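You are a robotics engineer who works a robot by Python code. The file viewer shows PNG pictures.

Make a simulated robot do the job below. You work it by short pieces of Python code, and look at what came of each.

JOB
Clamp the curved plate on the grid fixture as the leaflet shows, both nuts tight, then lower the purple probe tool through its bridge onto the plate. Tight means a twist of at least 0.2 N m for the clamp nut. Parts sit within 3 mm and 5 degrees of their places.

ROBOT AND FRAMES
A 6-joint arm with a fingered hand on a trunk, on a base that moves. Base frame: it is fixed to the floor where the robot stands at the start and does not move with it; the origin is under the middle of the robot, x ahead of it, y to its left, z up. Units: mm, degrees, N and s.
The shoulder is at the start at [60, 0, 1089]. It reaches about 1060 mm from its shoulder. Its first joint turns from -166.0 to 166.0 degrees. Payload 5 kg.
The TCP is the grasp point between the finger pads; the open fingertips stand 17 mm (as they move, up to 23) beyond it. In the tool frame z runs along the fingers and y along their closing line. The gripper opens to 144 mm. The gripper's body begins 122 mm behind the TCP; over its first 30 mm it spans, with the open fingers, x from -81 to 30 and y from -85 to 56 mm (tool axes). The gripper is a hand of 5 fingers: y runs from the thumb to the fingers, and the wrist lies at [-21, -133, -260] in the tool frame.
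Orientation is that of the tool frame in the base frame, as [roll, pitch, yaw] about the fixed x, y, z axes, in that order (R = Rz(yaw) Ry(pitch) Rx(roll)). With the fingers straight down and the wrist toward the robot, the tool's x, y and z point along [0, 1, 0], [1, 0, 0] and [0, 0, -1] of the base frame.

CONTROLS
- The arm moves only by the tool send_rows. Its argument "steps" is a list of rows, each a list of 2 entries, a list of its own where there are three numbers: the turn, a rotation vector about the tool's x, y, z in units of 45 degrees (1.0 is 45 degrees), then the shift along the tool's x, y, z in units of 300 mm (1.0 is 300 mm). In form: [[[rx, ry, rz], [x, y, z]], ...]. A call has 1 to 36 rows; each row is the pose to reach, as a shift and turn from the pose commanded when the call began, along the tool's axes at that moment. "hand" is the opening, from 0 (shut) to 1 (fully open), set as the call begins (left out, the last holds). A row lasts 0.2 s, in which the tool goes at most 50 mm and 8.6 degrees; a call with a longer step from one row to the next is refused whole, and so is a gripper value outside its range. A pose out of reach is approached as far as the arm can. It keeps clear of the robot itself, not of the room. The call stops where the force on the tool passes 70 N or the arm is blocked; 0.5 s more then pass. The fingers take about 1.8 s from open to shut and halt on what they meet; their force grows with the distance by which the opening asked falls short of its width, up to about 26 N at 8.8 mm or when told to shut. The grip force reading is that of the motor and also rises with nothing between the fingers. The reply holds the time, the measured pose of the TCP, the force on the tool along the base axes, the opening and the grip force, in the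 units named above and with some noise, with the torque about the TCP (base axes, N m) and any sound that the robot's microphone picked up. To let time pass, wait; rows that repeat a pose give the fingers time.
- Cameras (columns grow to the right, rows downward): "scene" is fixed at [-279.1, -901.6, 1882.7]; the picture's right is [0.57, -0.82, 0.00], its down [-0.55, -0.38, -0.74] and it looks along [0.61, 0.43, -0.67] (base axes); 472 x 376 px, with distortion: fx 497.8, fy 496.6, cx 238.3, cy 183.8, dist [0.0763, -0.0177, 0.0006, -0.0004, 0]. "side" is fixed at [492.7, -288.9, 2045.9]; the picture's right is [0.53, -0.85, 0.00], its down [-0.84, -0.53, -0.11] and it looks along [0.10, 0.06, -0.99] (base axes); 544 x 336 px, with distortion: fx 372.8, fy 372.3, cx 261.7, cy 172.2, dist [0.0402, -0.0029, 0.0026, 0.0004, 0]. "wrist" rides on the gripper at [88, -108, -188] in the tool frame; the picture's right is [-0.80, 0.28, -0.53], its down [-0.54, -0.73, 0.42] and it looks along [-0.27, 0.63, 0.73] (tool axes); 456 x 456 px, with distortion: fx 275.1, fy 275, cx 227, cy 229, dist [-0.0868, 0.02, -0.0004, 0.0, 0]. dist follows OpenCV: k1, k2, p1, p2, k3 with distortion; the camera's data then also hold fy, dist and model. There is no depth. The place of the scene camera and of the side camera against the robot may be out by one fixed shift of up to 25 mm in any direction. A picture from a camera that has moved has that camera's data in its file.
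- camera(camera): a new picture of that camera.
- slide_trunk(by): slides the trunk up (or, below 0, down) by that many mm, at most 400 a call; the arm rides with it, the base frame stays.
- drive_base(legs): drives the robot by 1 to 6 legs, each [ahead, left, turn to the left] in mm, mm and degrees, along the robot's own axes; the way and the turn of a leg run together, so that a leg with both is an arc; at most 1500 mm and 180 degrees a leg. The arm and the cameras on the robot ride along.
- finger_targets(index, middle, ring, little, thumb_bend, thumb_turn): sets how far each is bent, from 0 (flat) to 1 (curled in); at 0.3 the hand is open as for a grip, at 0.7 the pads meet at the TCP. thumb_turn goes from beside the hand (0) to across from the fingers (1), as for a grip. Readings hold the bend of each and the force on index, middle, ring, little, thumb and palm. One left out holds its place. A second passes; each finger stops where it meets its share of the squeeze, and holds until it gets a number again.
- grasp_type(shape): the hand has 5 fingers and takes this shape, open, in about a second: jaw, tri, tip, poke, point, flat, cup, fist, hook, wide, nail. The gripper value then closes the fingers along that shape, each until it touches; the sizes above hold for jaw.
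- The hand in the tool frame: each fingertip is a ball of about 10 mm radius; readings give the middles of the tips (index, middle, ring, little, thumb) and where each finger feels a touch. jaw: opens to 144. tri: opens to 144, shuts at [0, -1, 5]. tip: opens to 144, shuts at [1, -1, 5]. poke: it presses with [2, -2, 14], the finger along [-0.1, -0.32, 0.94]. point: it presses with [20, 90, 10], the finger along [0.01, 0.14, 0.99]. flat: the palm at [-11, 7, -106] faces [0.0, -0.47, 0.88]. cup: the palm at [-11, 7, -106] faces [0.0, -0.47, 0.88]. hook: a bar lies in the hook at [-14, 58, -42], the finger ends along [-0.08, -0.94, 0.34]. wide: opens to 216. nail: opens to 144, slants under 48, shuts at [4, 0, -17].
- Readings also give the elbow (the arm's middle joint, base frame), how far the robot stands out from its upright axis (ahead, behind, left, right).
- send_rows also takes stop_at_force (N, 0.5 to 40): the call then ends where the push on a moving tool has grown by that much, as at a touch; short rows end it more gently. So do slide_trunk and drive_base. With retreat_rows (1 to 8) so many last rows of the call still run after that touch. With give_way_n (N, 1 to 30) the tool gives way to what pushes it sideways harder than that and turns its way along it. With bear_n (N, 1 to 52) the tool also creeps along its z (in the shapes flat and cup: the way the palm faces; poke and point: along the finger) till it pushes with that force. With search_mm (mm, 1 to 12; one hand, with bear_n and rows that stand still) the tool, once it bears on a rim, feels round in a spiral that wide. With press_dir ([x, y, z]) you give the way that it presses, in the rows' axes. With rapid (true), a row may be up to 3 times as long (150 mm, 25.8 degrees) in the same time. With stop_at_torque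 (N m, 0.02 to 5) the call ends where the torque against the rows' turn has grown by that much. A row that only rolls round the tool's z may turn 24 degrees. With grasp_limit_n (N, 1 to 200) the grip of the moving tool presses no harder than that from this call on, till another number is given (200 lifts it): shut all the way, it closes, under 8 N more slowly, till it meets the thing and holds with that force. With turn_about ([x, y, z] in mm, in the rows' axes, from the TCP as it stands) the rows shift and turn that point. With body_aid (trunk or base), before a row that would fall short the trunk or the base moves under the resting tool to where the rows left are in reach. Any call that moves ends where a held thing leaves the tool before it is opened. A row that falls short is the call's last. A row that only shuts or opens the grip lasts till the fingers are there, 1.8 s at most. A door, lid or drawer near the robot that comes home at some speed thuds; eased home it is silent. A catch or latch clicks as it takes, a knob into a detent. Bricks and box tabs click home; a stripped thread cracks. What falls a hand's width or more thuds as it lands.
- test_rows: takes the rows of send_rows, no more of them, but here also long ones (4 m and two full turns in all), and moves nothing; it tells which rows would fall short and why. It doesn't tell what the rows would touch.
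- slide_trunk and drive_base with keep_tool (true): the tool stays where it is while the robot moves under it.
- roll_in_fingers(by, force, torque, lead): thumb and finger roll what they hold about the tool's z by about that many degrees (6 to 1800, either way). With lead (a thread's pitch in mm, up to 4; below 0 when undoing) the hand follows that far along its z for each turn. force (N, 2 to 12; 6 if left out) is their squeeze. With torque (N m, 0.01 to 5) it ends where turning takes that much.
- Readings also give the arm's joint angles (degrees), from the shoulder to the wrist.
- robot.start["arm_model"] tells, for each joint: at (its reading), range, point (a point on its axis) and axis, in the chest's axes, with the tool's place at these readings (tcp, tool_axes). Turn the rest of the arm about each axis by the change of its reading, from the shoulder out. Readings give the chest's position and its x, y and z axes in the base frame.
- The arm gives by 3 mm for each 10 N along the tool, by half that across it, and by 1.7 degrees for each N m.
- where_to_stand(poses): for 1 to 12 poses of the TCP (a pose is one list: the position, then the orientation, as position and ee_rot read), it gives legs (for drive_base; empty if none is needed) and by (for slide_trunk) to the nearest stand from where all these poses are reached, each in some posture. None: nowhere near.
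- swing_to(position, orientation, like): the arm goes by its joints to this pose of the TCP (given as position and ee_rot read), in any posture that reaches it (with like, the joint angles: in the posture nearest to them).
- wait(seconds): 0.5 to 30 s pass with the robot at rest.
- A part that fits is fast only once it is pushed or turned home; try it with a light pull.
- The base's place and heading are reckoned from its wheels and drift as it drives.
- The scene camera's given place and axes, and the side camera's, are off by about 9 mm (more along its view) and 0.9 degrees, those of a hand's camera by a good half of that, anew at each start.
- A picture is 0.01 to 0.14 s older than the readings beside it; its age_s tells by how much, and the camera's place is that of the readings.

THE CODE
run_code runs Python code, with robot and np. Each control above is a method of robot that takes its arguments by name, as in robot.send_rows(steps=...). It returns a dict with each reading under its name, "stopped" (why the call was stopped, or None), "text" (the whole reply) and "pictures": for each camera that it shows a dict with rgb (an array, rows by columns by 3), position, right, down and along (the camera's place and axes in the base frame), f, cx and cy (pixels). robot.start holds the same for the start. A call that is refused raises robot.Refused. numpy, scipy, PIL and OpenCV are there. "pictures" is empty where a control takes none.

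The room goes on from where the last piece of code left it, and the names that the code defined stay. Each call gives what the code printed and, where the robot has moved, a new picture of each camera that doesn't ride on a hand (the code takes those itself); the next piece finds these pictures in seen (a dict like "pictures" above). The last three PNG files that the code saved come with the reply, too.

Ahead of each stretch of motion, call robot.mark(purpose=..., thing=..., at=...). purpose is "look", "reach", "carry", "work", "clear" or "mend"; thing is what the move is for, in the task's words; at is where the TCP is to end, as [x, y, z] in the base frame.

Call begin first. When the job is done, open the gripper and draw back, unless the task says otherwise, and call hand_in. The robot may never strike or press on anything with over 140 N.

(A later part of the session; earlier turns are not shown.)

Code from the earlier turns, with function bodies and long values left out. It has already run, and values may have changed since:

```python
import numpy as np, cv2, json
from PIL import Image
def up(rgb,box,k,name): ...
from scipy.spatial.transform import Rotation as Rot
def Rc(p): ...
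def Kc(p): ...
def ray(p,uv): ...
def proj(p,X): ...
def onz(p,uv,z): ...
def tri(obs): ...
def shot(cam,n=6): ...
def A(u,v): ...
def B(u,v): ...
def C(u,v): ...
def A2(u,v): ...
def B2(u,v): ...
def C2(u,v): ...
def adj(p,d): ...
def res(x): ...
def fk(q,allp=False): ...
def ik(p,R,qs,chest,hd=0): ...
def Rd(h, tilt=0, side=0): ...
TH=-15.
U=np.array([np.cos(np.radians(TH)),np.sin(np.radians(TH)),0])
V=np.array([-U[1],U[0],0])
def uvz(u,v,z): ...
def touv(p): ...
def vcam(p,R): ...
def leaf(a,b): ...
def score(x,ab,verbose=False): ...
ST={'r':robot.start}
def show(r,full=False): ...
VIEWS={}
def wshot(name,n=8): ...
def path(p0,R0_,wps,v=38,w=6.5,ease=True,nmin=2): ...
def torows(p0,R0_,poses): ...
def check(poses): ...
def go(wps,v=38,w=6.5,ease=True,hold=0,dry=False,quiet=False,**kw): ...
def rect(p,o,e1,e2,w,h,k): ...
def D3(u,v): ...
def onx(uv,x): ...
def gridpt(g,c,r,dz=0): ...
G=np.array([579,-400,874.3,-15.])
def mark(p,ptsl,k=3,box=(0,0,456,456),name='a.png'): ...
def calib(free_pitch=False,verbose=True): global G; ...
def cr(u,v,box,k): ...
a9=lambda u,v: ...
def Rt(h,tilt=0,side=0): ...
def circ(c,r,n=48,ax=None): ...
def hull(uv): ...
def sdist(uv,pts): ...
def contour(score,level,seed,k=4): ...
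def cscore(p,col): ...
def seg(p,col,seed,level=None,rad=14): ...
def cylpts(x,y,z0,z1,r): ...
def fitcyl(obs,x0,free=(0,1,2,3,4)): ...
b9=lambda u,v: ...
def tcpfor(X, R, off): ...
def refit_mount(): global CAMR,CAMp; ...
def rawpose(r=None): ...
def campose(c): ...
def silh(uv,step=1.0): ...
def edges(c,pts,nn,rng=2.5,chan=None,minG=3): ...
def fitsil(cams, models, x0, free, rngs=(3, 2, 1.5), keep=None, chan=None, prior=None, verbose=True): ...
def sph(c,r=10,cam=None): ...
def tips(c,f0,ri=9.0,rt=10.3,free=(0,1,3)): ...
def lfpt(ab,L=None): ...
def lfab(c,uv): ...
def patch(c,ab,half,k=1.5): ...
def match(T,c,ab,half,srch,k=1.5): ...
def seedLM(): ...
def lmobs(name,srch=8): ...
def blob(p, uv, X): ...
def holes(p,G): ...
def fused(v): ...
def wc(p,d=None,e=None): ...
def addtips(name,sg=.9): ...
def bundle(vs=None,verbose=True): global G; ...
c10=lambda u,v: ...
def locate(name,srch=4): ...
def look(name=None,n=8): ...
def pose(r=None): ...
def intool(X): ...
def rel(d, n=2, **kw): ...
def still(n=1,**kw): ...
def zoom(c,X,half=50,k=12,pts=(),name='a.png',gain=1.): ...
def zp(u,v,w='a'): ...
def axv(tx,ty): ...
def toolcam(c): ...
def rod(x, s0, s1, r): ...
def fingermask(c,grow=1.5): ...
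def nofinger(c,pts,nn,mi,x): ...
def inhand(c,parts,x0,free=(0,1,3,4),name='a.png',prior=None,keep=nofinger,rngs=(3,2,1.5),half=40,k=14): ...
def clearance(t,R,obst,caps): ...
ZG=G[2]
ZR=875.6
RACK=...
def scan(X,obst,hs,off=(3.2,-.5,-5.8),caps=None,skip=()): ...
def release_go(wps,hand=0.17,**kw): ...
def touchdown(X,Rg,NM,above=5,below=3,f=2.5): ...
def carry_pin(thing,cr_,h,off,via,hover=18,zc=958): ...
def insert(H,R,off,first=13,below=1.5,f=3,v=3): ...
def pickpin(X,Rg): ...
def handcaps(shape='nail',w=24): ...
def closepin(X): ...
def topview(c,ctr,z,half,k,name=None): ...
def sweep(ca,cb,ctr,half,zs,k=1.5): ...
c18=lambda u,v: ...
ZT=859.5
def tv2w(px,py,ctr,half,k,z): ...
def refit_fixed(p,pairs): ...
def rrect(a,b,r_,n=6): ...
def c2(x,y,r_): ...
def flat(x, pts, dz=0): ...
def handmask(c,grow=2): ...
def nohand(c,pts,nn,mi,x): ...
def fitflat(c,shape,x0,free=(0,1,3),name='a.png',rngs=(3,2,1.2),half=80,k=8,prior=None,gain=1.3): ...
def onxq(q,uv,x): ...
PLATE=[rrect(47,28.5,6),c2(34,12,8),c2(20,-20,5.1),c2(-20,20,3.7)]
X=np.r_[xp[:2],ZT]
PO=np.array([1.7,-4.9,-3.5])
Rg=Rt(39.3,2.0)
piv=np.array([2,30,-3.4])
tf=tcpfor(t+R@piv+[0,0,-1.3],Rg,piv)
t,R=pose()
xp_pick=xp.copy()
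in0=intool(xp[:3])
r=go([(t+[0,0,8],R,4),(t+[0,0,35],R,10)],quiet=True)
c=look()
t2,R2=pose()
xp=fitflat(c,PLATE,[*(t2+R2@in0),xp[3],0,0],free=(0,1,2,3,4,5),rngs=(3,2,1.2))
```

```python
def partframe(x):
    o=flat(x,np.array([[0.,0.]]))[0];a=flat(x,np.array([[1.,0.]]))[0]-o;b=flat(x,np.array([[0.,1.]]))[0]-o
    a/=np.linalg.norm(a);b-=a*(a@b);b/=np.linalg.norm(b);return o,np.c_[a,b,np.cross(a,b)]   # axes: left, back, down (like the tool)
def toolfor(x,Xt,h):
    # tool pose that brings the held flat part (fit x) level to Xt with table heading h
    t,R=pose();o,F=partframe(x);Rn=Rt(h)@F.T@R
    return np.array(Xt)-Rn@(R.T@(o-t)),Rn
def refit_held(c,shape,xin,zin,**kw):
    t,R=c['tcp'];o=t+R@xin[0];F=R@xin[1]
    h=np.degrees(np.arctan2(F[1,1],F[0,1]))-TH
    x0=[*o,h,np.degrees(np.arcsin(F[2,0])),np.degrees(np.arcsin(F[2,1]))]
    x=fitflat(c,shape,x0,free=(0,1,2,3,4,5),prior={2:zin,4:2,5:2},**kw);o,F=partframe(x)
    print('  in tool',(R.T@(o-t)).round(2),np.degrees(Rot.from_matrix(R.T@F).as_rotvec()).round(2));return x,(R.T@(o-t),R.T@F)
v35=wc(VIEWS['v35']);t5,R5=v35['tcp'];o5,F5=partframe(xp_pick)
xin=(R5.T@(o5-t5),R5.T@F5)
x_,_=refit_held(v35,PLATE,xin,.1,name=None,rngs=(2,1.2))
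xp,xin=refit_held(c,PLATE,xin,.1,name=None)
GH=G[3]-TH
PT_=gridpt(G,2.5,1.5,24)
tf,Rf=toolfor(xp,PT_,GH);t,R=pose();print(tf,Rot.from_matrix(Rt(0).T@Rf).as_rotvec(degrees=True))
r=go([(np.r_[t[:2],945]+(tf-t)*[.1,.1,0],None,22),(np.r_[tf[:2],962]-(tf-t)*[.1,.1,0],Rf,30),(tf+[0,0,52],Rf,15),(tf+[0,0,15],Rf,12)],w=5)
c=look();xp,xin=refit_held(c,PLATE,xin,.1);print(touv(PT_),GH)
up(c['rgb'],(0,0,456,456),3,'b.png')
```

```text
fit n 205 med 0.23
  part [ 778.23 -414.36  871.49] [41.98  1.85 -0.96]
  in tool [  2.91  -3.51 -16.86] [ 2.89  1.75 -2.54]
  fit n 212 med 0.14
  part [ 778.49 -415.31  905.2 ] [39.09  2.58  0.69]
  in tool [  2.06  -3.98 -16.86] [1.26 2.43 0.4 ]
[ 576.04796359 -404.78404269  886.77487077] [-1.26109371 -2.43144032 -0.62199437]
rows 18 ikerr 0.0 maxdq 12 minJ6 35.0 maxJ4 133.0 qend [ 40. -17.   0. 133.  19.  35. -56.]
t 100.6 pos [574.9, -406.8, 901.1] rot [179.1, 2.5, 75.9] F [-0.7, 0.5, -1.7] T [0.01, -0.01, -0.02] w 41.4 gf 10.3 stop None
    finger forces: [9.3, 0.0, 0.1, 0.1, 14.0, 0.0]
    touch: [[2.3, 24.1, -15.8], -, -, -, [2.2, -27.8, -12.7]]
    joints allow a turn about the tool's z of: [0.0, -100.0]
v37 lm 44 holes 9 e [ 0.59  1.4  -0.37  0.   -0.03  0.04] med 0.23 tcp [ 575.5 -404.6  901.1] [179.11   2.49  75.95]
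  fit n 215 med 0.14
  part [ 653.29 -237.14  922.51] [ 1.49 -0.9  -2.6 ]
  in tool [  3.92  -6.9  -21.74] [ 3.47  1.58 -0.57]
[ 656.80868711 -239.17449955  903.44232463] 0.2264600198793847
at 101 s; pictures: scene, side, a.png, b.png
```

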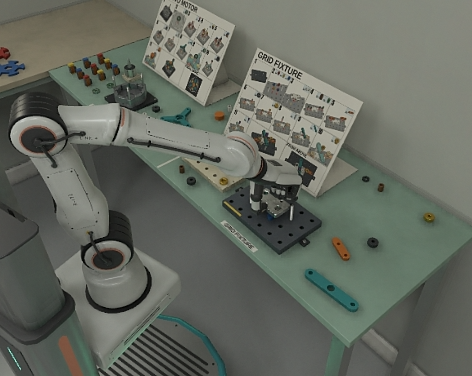

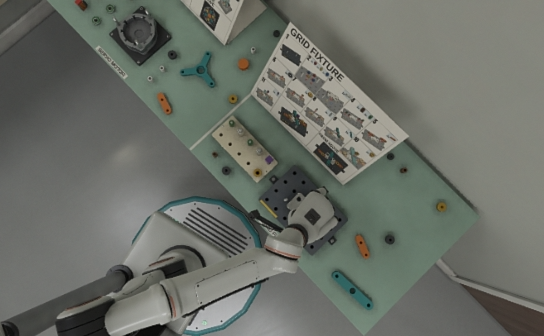

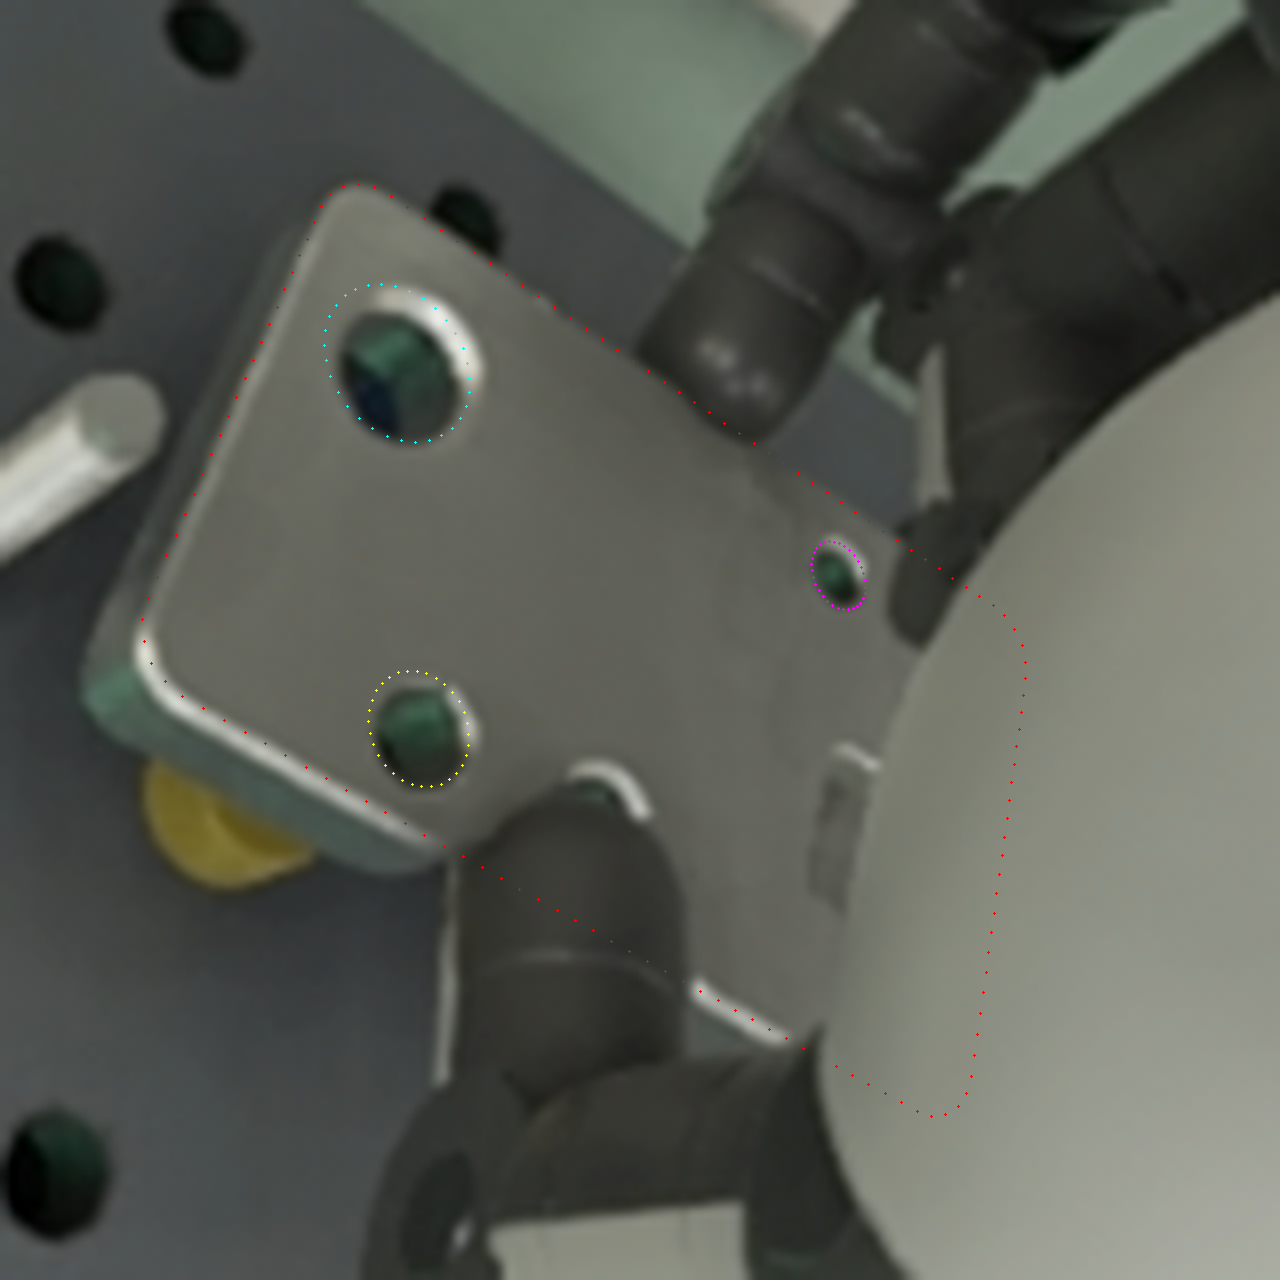

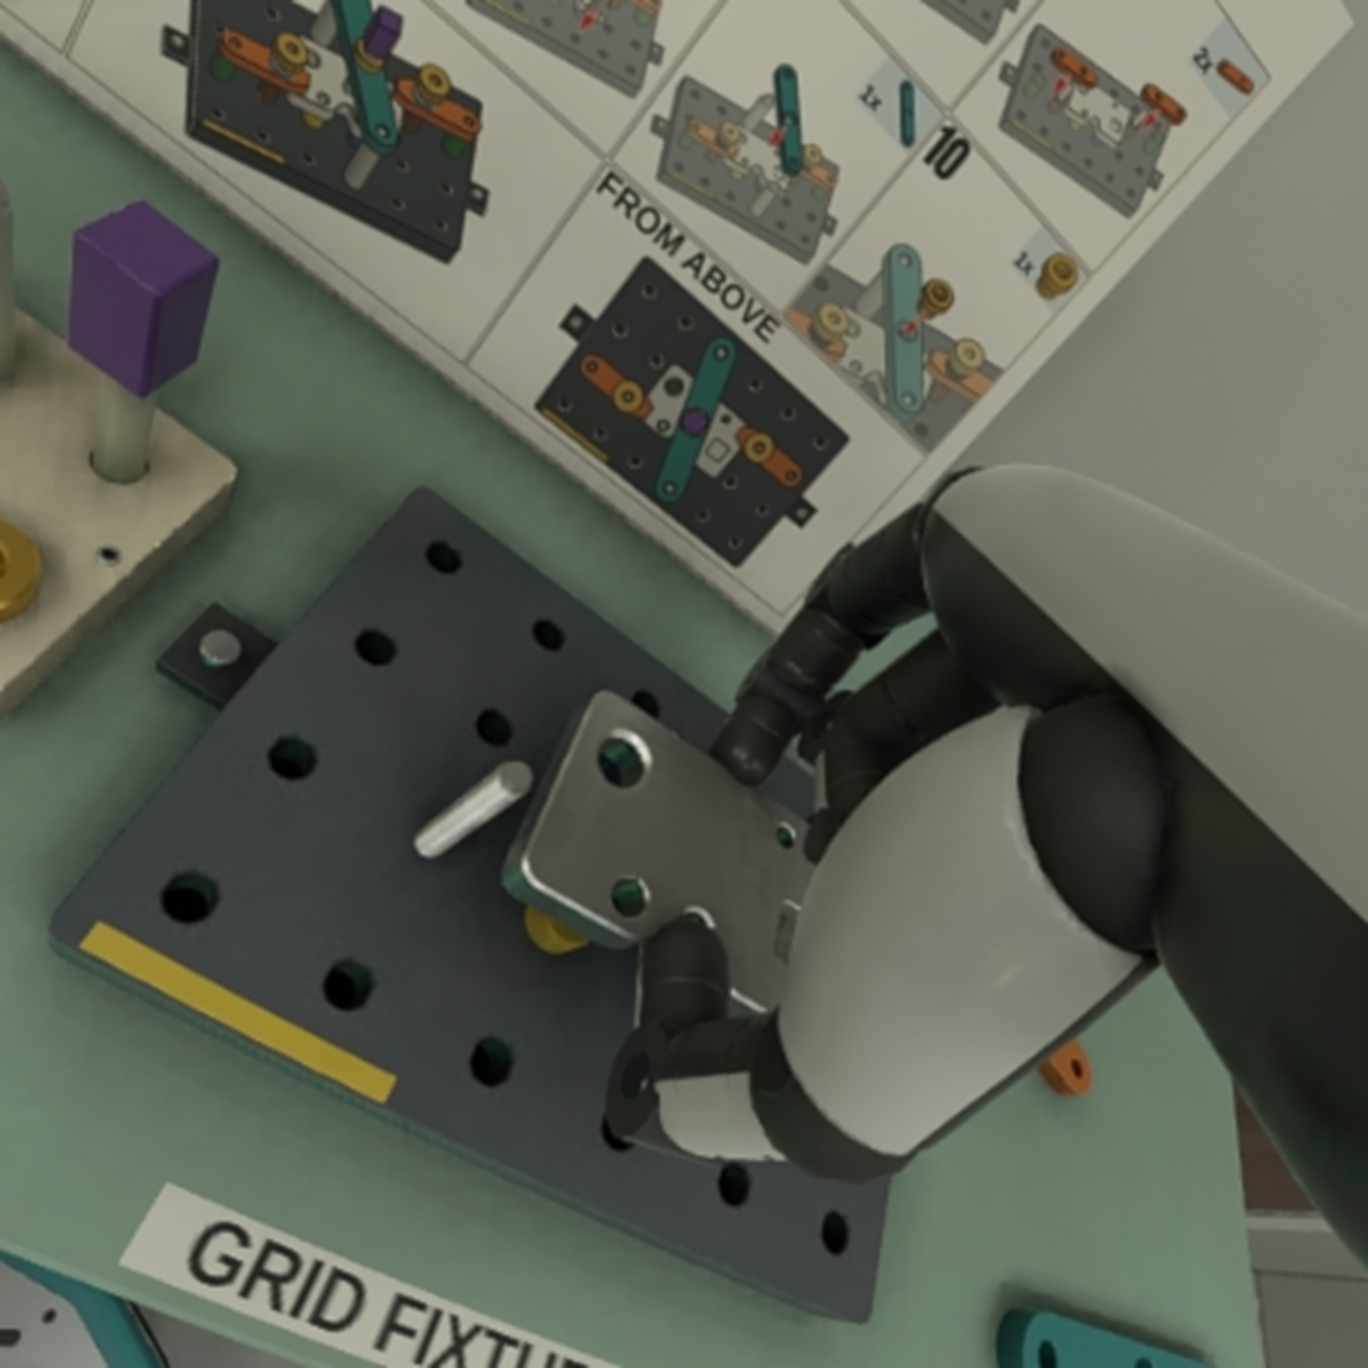

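```python
def tvmark(c,ctr,z,half,k,curves,gain=1.4):
    im=topview(c,ctr,z,half,k);im=(255*(im/255.)**(1/gain)).astype(np.uint8).copy()
    cols=[(255,0,0),(0,255,255),(255,255,0),(255,0,255),(0,255,0)]
    for i,cu in enumerate(curves):
        for X in cu:
            a=touv(X);cv2.circle(im,(int(round((ctr[1]+half-a[1])*k-.5)),int(round((ctr[0]+half-a[0])*k-.5))),1,cols[i%5],-1)
    return im
t,R=pose();zt=(t+R@np.array([2,-4,-16.9]))[2];print(zt)
v37=c
def dense(m): return np.concatenate([np.linspace(a,b,max(2,int(np.linalg.norm(a-b)/1.5))) for a,b in zip(m,np.roll(m,-1,0))])
xt=np.array([*PT_,GH,0,0]);PLd=[dense(p_) for p_ in [rrect(47,28.5,6),c2(34,12,8.5),c2(20,-20,5.5),c2(-20,20,4)]]
Image.fromarray(tvmark(c,touv(PT_)[:2]+[0,8],zt,45,15,[flat(xt,p_) for p_ in PLd])).save('a.png')
v33=wc(VIEWS['v33']);x33=np.array([*uvz(778.19,-415.58,871.5),39.27,0,0])
Image.fromarray(tvmark(v33,(775,-410),871.5,50,13,[flat(x33,p_) for p_ in PLd])).save('b.png')
# pin heights
v23=wc(VIEWS['v23']);v26=wc(VIEWS['v26']);v32=wc(VIEWS['v32'])
for n,cr_,obs in(('red',(3,2),[(v23,D3(518,196)),(v32,D3(51,374))]),('yel',(2,1),[(v23,D3(622,307))])):
    H=gridpt(G,*cr_)
    for c_,uv in obs:
        d=ray(c_,uv);s_=((H-c_['position'])[:2]@d[:2])/(d[:2]@d[:2]);print(n,(c_['position']+d*s_-H).round(1))
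```

```text
917.8068255394904
red [ 0.3 -0.2 21.2]
red [ 0.5 -0.2 21.4]
yel [ 0.1 -0.1 21.5]
at 101 s; pictures: a.png, b.png
```

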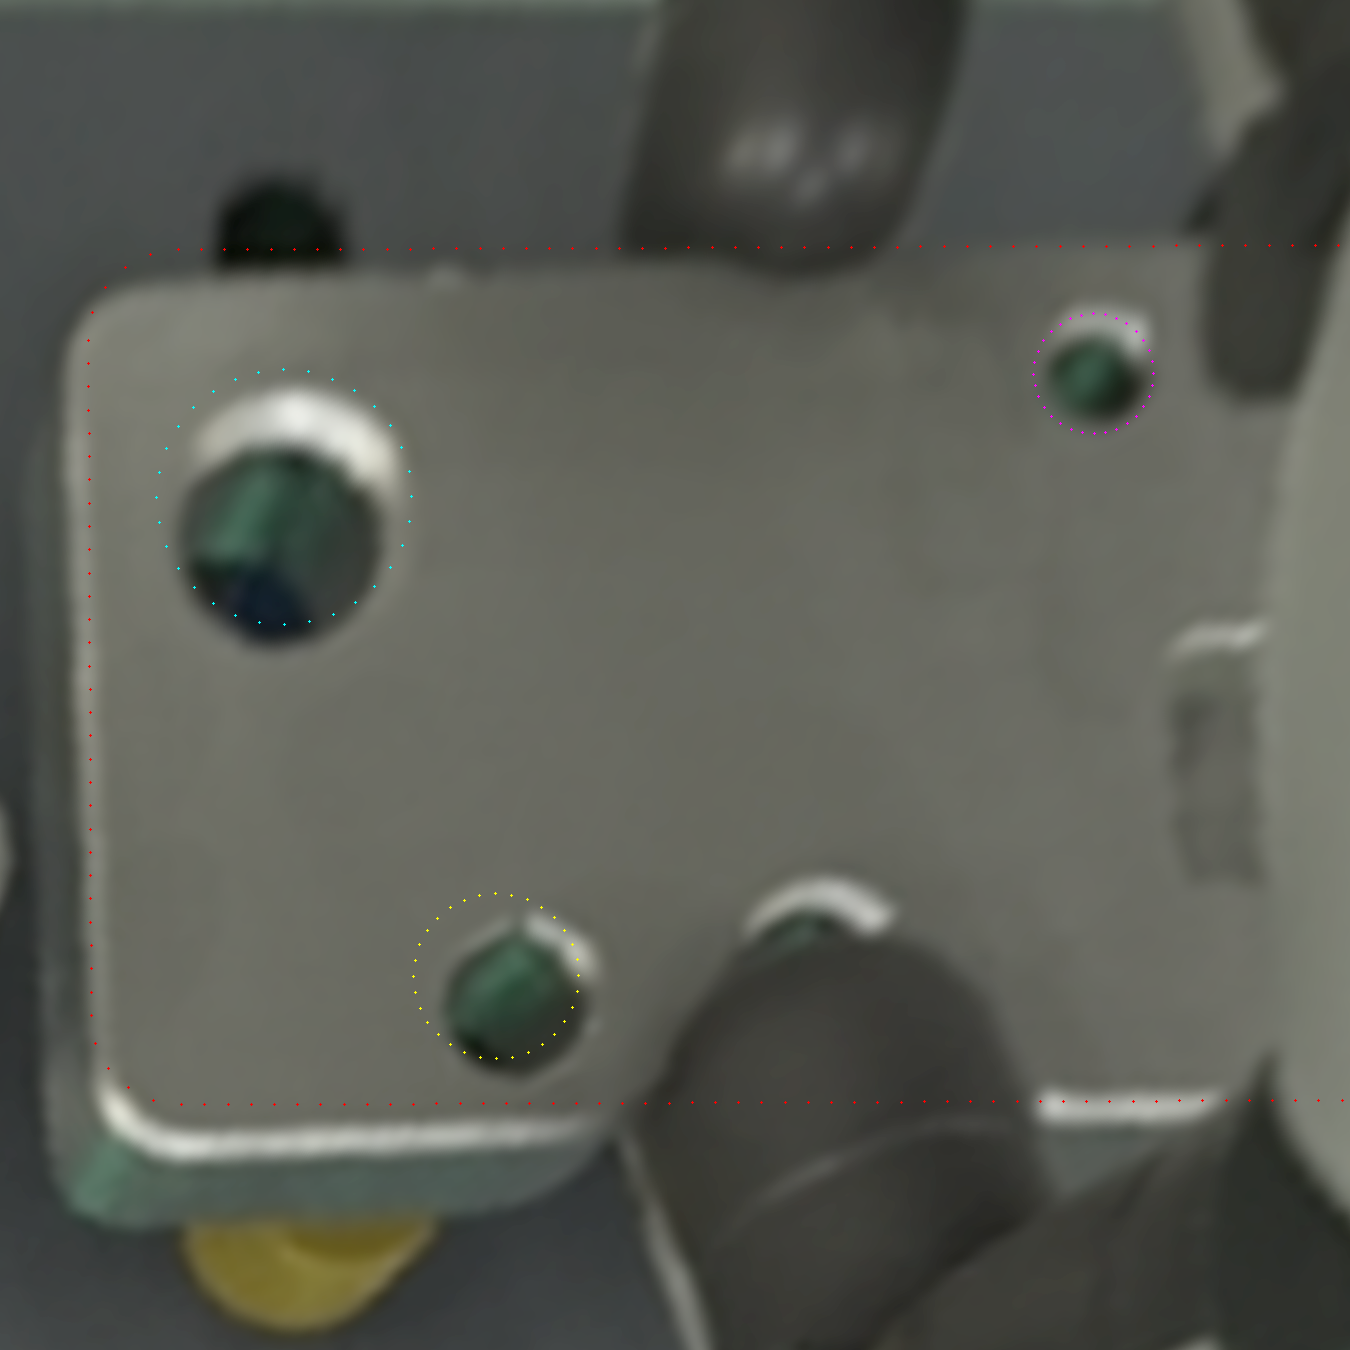

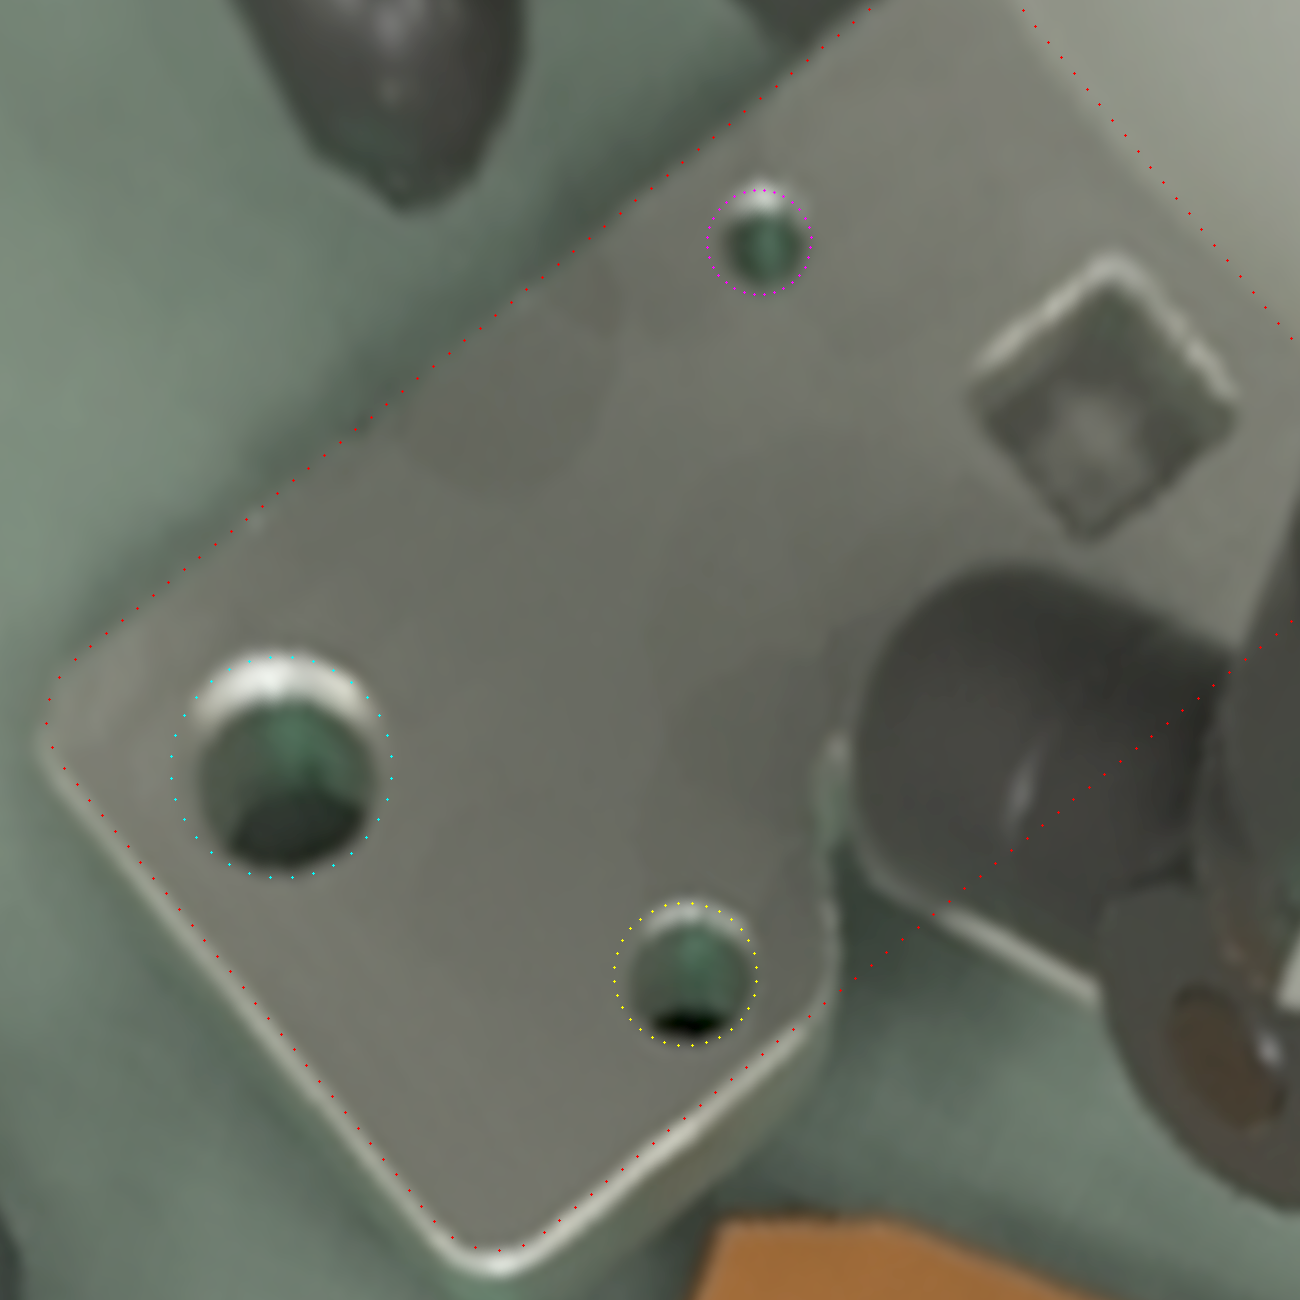

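```python
xa=np.array([*(np.r_[PT_[:2],zt]+U*-0.5+V*-0.72),GH+2.0,0,0])
tf,Rf=toolfor(xa,PT_,GH)
r=go([(tf+[0,0,11],Rf),(tf+[0,0,-1.5],Rf)],v=2.5,w=1.2,ease=False,stop_at_force=4,quiet=True)
c=look();t,R=pose();print('above seat',(t-tf).round(2))
zt=(t+R@np.array([2,-4,-16.9]))[2];print(zt,PT_[2])
Image.fromarray(tvmark(c,touv(PT_)[:2]+[0,8],zt,45,15,[flat(xt,p_) for p_ in PLd])).save('a.png')
```

```text
t 102.3 pos [575.6, -405.2, 895.1] rot [178.4, 2.4, 73.7] F [0.4, -1.1, -1.4] T [0.0, 0.01, 0.02] w 41.2 gf 9.6 stop stopped in row 6: the force on the tool changed by as much as was asked; the commanded pose now lies on the row's line, as far along as the tool got
    finger forces: [9.3, 0.0, 0.0, 0.0, 15.5, 0.0]
    touch: [[1.8, 23.4, -15.8], -, -, -, [2.5, -26.7, -11.5]]
    joints allow a turn about the tool's z of: [0.0, -100.0]
    stopped in row 6: the force on the tool changed by as much as was asked; the commanded pose now lies on the row's line, as far along as the tool got
v38 lm 37 holes 9 e [ 0.7   0.64  0.3  -0.01  0.03  0.06] med 0.22 tcp [ 576.5 -404.4  894.9] [178.48   2.43  73.79]
above seat [ 0.49 -0.21  8.17]
911.5662454927052 903.4423246340962
at 102 s; pictures: scene, side, a.png
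```

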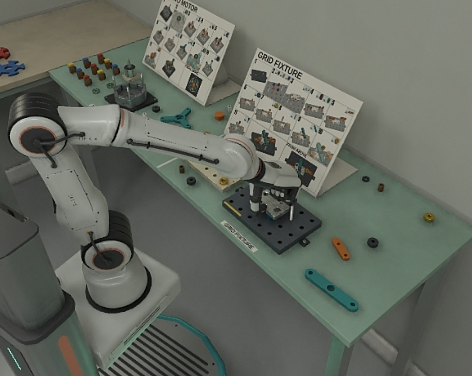

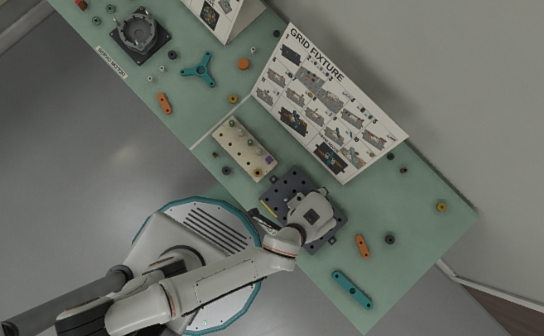

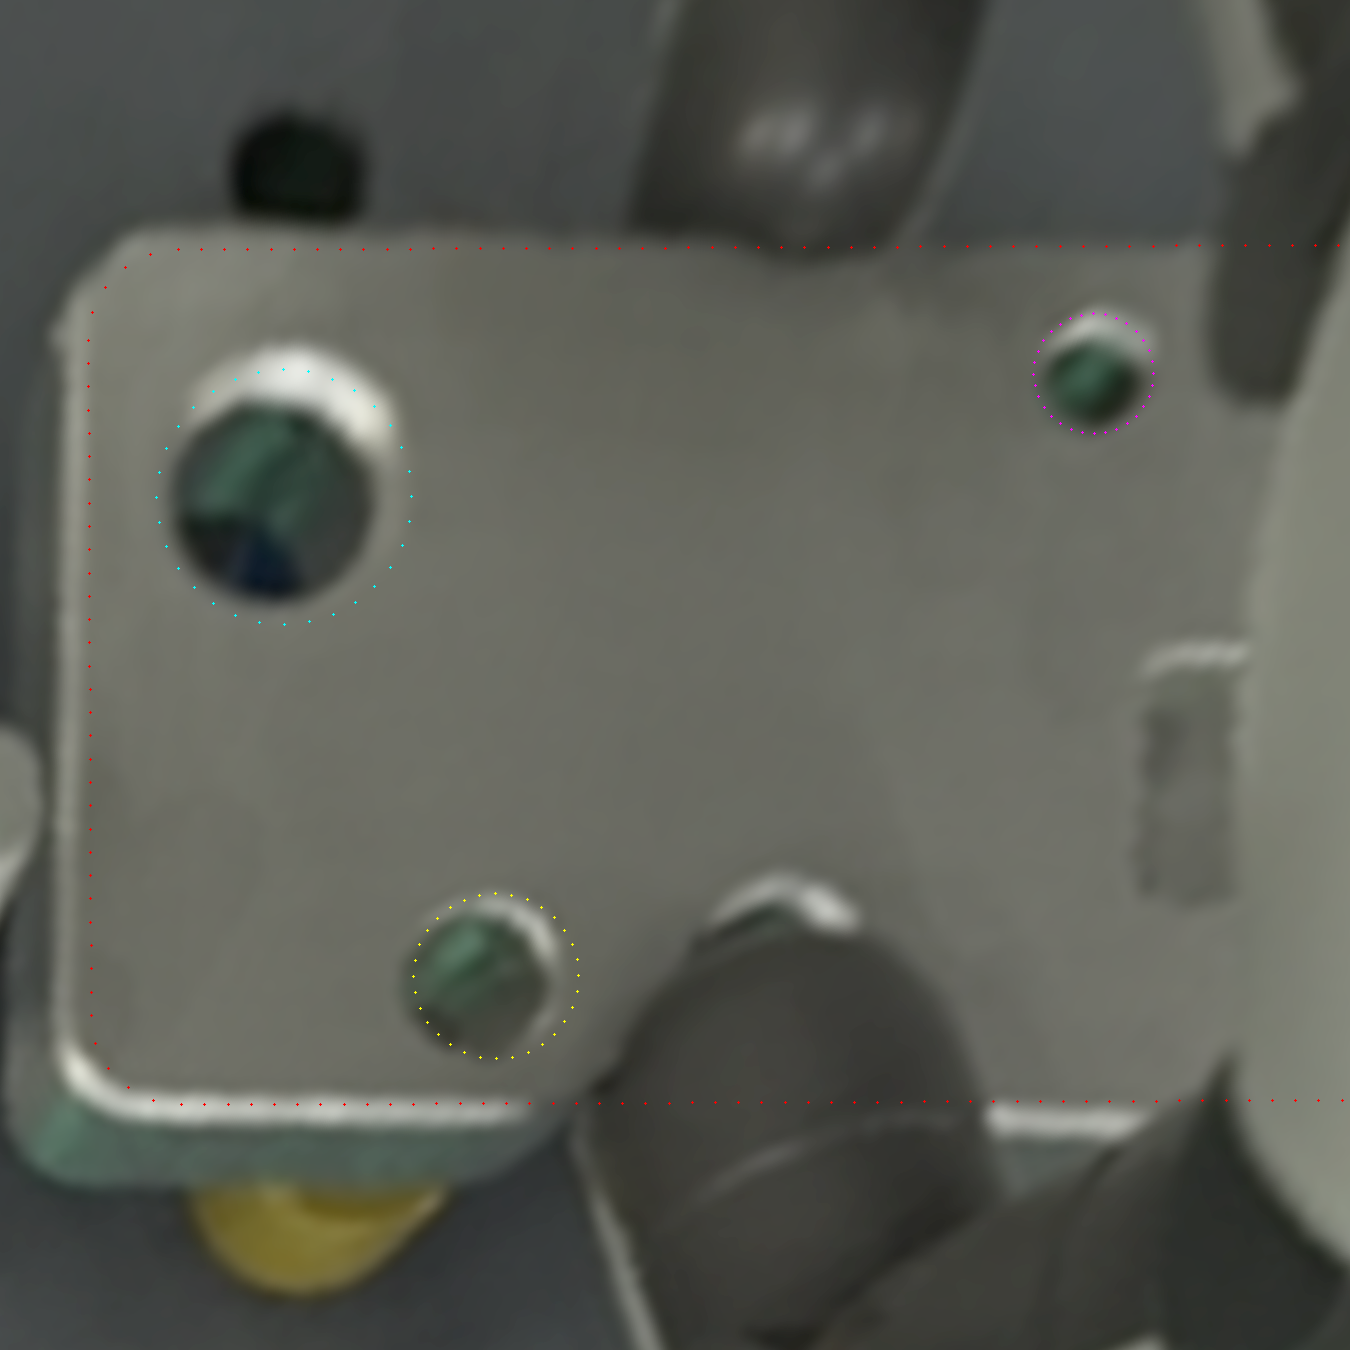

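```python
xa=np.array([*(np.r_[PT_[:2],zt]+U*0.4+V*0.35),GH-0.8,0,0])
tf,Rf=toolfor(xa,PT_,GH)
r=go([(tf+[0,0,7.5],Rf),(tf+[0,0,-1.5],Rf)],v=2,w=.8,ease=False,stop_at_force=5,quiet=True)
c=look();t,R=pose();print('above seat',(t-tf).round(2))
zt=(t+R@np.array([2,-4,-16.9]))[2];print(zt,PT_[2])
Image.fromarray(tvmark(c,touv(PT_)[:2]+[0,8],zt,45,15,[flat(xt,p_) for p_ in PLd])).save('a.png')
```

```text
t 103.9 pos [576.3, -404.9, 887.7] rot [178.6, 2.5, 74.3] F [1.6, -1.5, 3.0] T [0.01, 0.13, -0.02] w 41.4 gf 10.5 stop None
    finger forces: [10.7, 0.1, 0.1, 0.0, 16.8, 0.1]
    touch: [[1.9, 24.3, -16.2], -, -, -, [3.2, -27.1, -11.5]]
    joints allow a turn about the tool's z of: [0.0, -100.0]
v39 lm 34 holes 10 e [-0.06  0.28  0.24  0.02 -0.05  0.02] med 0.24 tcp [ 576.2 -404.7  887.3] [178.55   2.48  74.29]
above seat [ 0.13 -0.13  0.51]
903.9587684884942 903.4423246340962
at 104 s; pictures: scene, side, a.png
```

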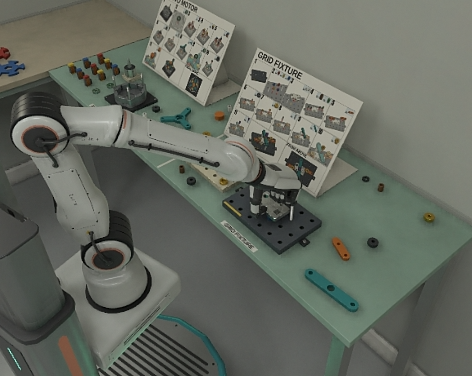

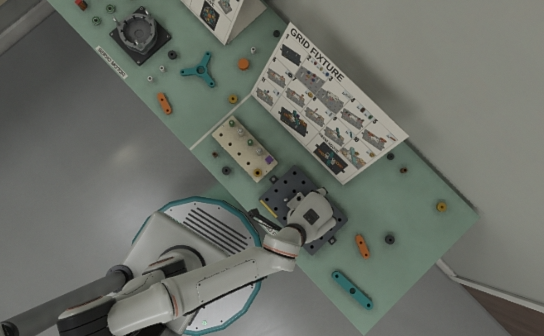

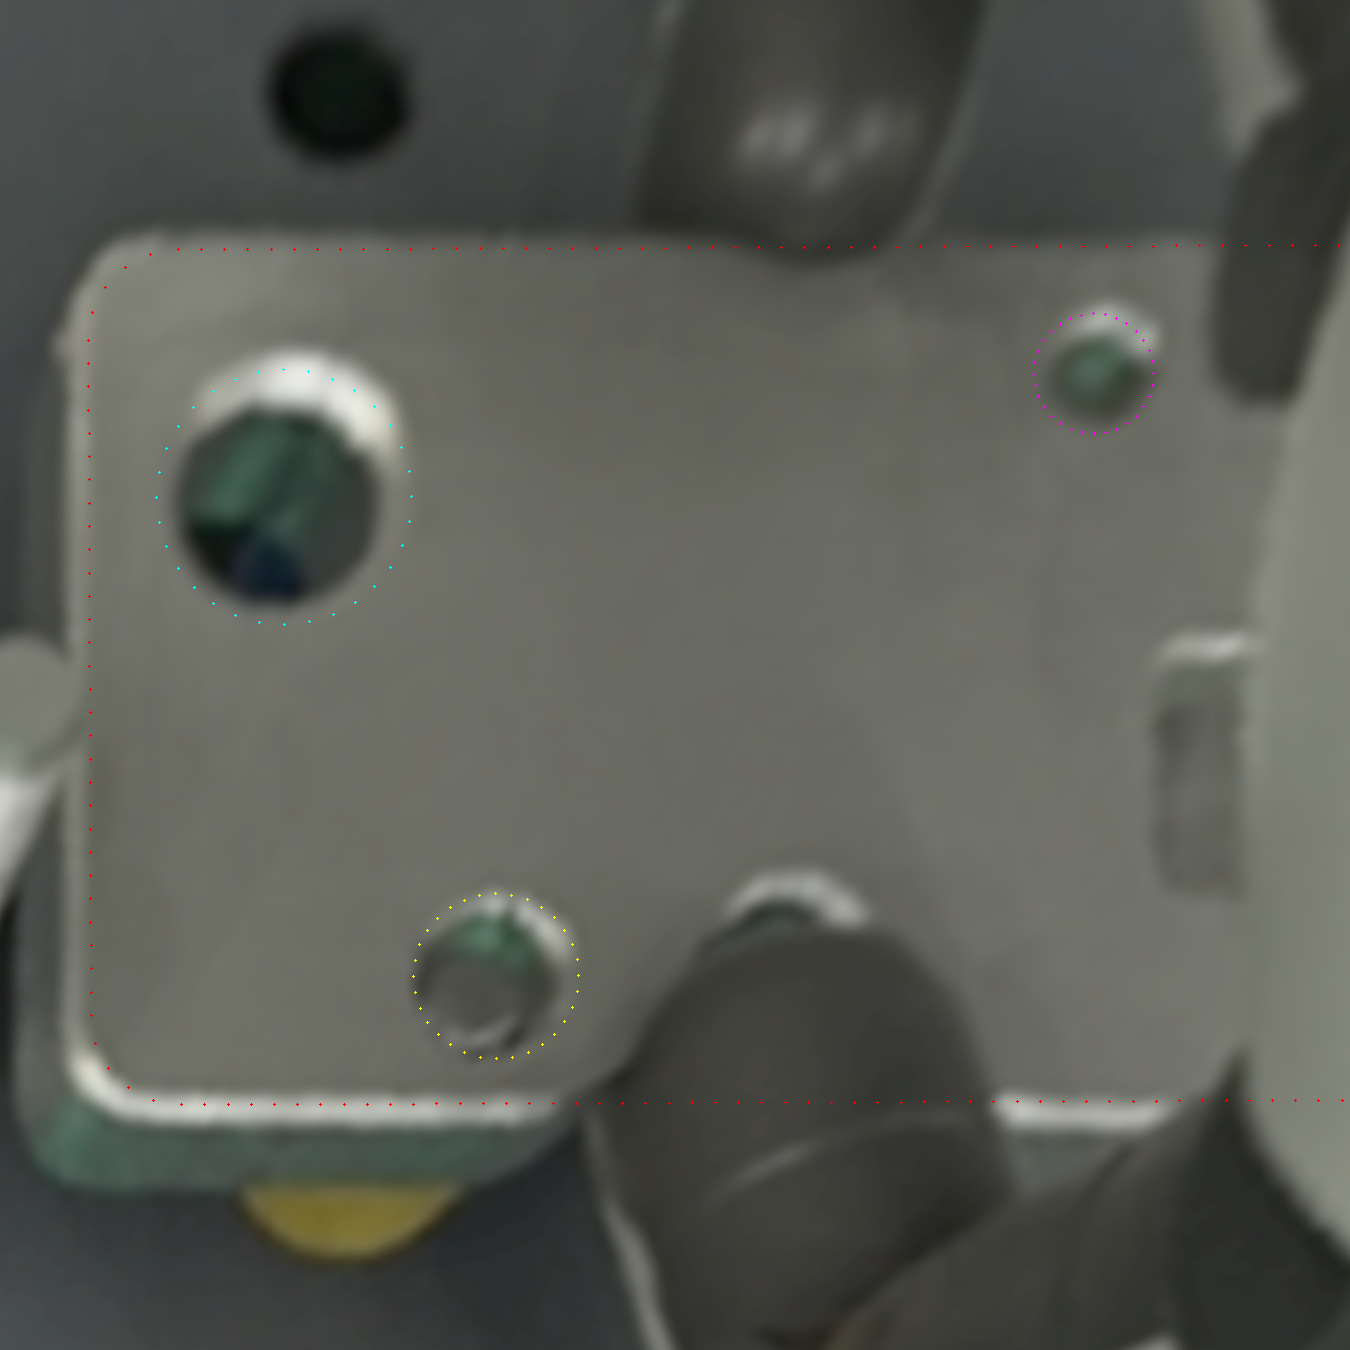

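```python
v1,v8,v23,v24=[wc(VIEWS[n]) for n in('v1','v8','v23','v24')]
X,e=tri([(v1,a9(58,133)),(v23,D3(879,1194))]);print('sleeve1 top',touv(X).round(1),e)
xs=fitsil([v23,v24],lambda x:cylpts(*x),[X[0],X[1],ZT,X[2],7.5],(0,1,3,4));print(xs.round(2),touv(xs[:3]).round(1))
zoom(v23,X,30,20,[cylpts(*xs),circ((xs[0],xs[1],xs[3]),4.5)],'a.png',1.4)
print('rack edge',touv(onz(v23,D3(758,1130),ZR)).round(1),touv(onz(v23,D3(785,1360),ZR)).round(1))
v2=wc(VIEWS['v2']);print('sleeve2',touv(onz(v2,D3(689,814),ZT)).round(1))
def boxobs(name,ctr,hu,hv,zt,r_=4):
    o={}
    for a in np.linspace(-hu+r_,hu-r_,max(2,int(hu/2))):
        for b in np.linspace(-hv+r_,hv-r_,max(2,int(hv/2))):
            if abs(a)>hu-r_-.01 or abs(b)>hv-r_-.01 or (len(o)%3==0): o['%s%d'%(name,len(o))]=(ctr+U*a+V*b,r_,zt)
    return o
FIX={'SL':(gridpt(G,1,1),4,ZG+54),'SR':(gridpt(G,4,2),4,ZG+54),**boxobs('plate',gridpt(G,2.5,1.5),29,47.5,ZG+24)}
RACK.pop('blue2',None);RACK['blk1']=(uvz(566.3,14.7,ZT),15.5,ZT+15);RACK.pop('sp1',None)
RB=boxobs('rack',uvz(657,26,ZT),43,108,ZR)
scan(uvz(574.5,76.5,ZT),{**RACK,**RB},[-55,-30,0,15,30,40,50,60],off=(3.3,-.8,0))
scan(gridpt(G,1,1),FIX,[0,10,15,20,30,40,50],off=(3.3,-.8,0),skip=('SL',))
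scan(gridpt(G,4,2),FIX,[-10,0,10,15,20,30,40],off=(3.3,-.8,0),skip=('SR',))
scan(RACK['green1'][0],RACK,[10,20,30,40,50,60],off=(3.3,-.8,0),skip=('green1','green1_t'))
scan(RACK['green2'][0],RACK,[10,20,30,40,50,60],off=(3.3,-.8,0),skip=('green2','green2_t'))
scan(gridpt(G,0,1),FIX,[10,20,30,40,50],off=(3.3,-.8,0))
scan(gridpt(G,5,2),FIX,[10,20,30,40,50],off=(3.3,-.8,0))
```

```text
sleeve1 top [574.3  76.9 881.4] [array([-0.3, -0.3]), array([-0.4, -0.3])]
  fit n 159 med 0.11
[574.4  -73.93 859.5  880.78   7.77] [574.   77.3 859.5]
rack edge [608.4  55.4 875.6] [609.9 109.  875.6]
sleeve2 [ 980.9 -370.   859.5]
-55 [('rack30', 6.2), ('rack31', 6.2)] | -30 [('rack34', -3.3), ('rack35', -2.9)] | 0 [('rack39', -4.4), ('rack40', -4.4)] | 15 [('rack42', -4.4), ('rack41', -4.3)] | 30 [('rack45', -3.4), ('rack44', -3.3)] | 40 [('rack46', -0.9), ('rack47', -0.5)] | 50 [('rack47', 3.3), ('rack48', 3.3)] | 60 [('blk1', 0.7), ('rack49', 8.5)] | 
0 [('plate58', 0.8), ('plate81', 1.1)] | 10 [('plate22', 7.1), ('plate43', 7.8)] | 15 [('plate22', 5.6), ('plate21', 8.0)] | 20 [('plate22', 4.2), ('plate21', 6.3)] | 30 [('plate22', 1.2), ('plate21', 2.9)] | 40 [('plate22', -1.7), ('plate21', -0.6)] | 50 [('plate22', -4.6), ('plate21', -4.2)] | 
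-10 [('plate0', -9.3), ('plate23', -6.9)] | 0 [('plate0', -1.0), ('plate23', 0.5)] | 10 [('plate38', 5.9), ('plate35', 6.2)] | 15 [('plate59', 6.5), ('plate38', 7.8)] | 20 [('plate59', 5.1), ('plate60', 7.2)] | 30 [('plate59', 2.1), ('plate60', 3.8)] | 40 [('plate59', -0.9), ('plate60', 0.3)] | 
10 [('post1', -7.3), ('green2_t', 35.6)] | 20 [('post1', -2.3), ('green2_t', 42.0)] | 30 [('post1', 2.8), ('green2_t', 49.8)] | 40 [('post1', 7.9), ('green2', 43.0)] | 50 [('post1', 7.7), ('green2', 34.3)] | 60 [('post1', 1.9), ('green2', 26.1)] | 
10 [('post2', -7.3), ('probe', 6.6)] | 20 [('post2', -2.3), ('probe', 11.4)] | 30 [('post2', 2.8), ('probe', 17.2)] | 40 [('post2', 7.9), ('post1', 13.9)] | 50 [('post2', 7.7), ('post1', 8.5)] | 60 [('post1', 1.5), ('post2', 1.9)] | 
10 [('SL', 1.0), ('plate40', 22.7)] | 20 [('SL', 5.9), ('plate46', 24.8)] | 30 [('SL', 10.8), ('plate49', 27.9)] | 40 [('SL', 15.7), ('plate22', 24.8)] | 50 [('SL', 11.5), ('plate22', 16.2)] | 
10 [('SR', 28.9), ('plate59', 41.8)] | 20 [('SR', 25.2), ('plate59', 38.0)] | 30 [('SR', 21.3), ('plate59', 32.4)] | 40 [('SR', 17.4), ('plate59', 25.3)] | 50 [('SR', 12.7), ('plate59', 18.0)] |
at 104 s; pictures: a.png
```

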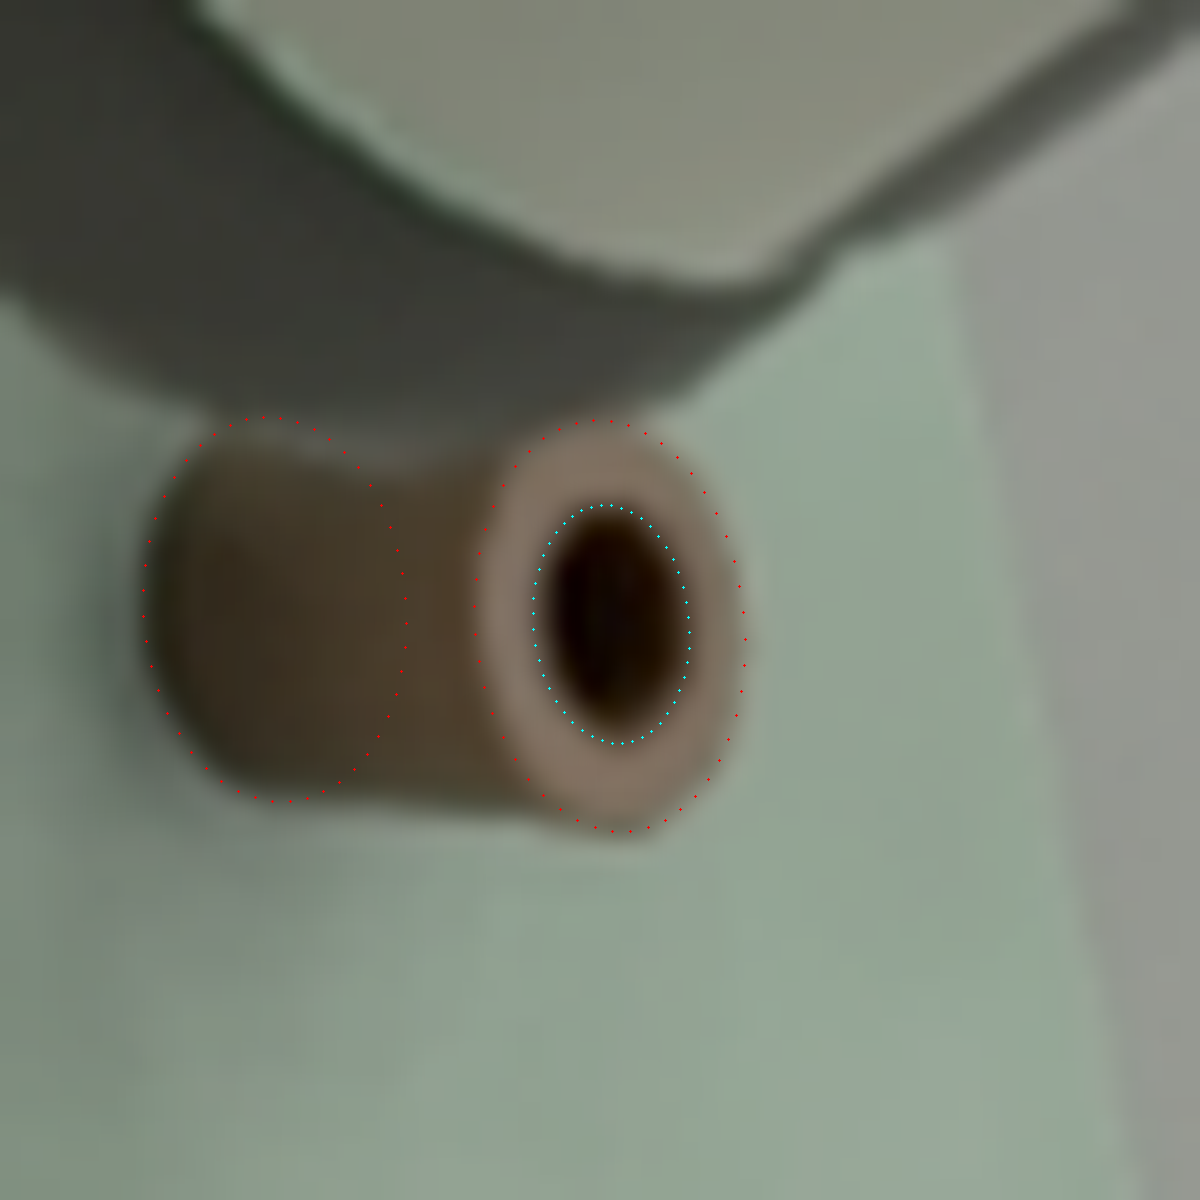

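```python
t,R=pose();Rg=Rt(-62);X=np.array([574.4,-73.9,ZT]);SO=np.array([3.7,-0.9,-3.]);tf=tcpfor(X,Rg,SO)
ST['thing']='curved plate';ST['next']='brown sleeve'
r=release_go([(t+[0,0,22],R,10),(t+[0,0,65],R,25),(uvz(600,-90,958),Rt(-30)),(tf+[0,0,72],Rg,30)],hand=0.37)
c=look();print(r['fingertips'],intool(X).round(2))
xs=fitsil([c],lambda x:cylpts(*x),[X[0],X[1],ZT,ZT+21.5,7.8],(0,1),keep=nohand);print(xs.round(2),X)
up(c['rgb'],(0,0,456,456),3,'b.png')
zoom(c,X,40,14,[cylpts(*xs)],'a.png',1.5)
```

```text
rows 17 ikerr 0.0 maxdq 27 minJ6 32.0 maxJ4 136.0 qend [-34.  -6.   0. 119. -65. 100.  89.]
t 105.8 pos [576.6, -404.9, 887.6] rot [178.4, 2.4, 74.2] F [-0.4, 0.3, -0.7] T [0.0, 0.01, -0.02] w 53.9 gf 0.0 stop None
    mean force: [0.08, -0.21, 0.17]
    finger forces: [0.0, 0.0, 0.1, 0.0, 0.0, 0.1]
    joints allow a turn about the tool's z of: [0.0, -100.0]
t 107.7 pos [570.3, -378.4, 953.2] rot [178.7, 2.0, 69.5] F [-0.7, 0.3, 0.0] T [0.0, -0.05, 0.01] w 53.5 gf 0.1 stop None
    finger forces: [0.1, 0.0, 0.1, 0.0, 0.1, 0.0]
    out of reach, approached as far as the arm can: row 7 (row 7: the arm would meet the robot's body; short by 13.0 mm and 2.0 degrees)
    joints allow a turn about the tool's z of: [0.0, -110.0]
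v40 lm 69 holes 10 e [ 0.31  0.43  0.45 -0.08 -0.07  0.05] med 0.17 tcp [ 570.8 -378.1  953.7] [178.59   2.12  69.52]
[[1.4, 35.5, -10.8], [-13.3, -5.5, -66.9], [-35.3, -9.9, -79.4], [-52.5, -11.9, -88.2], [0.5, -37.8, -12.9]] [ 289.51 -105.12   80.95]
Traceback (most recent call last):
  File "code63", line 6, in <module>
    xs=fitsil([c],lambda x:cylpts(*x),[X[0],X[1],ZT,ZT+21.5,7.8],(0,1),keep=nohand);print(xs.round(2),X)
  File "code19", line 57, in fitsil
    s=least_squares(f,np.zeros(len(free)),jac=jac,loss='cauchy',f_scale=.3,max_nfev=30);x[free]+=s.x
  File "code19", line 54, in f
    return np.concatenate(r)
           ~~~~~~~~~~~~~~^^^
ValueError: need at least one array to concatenate
at 108 s; pictures: scene, side
```

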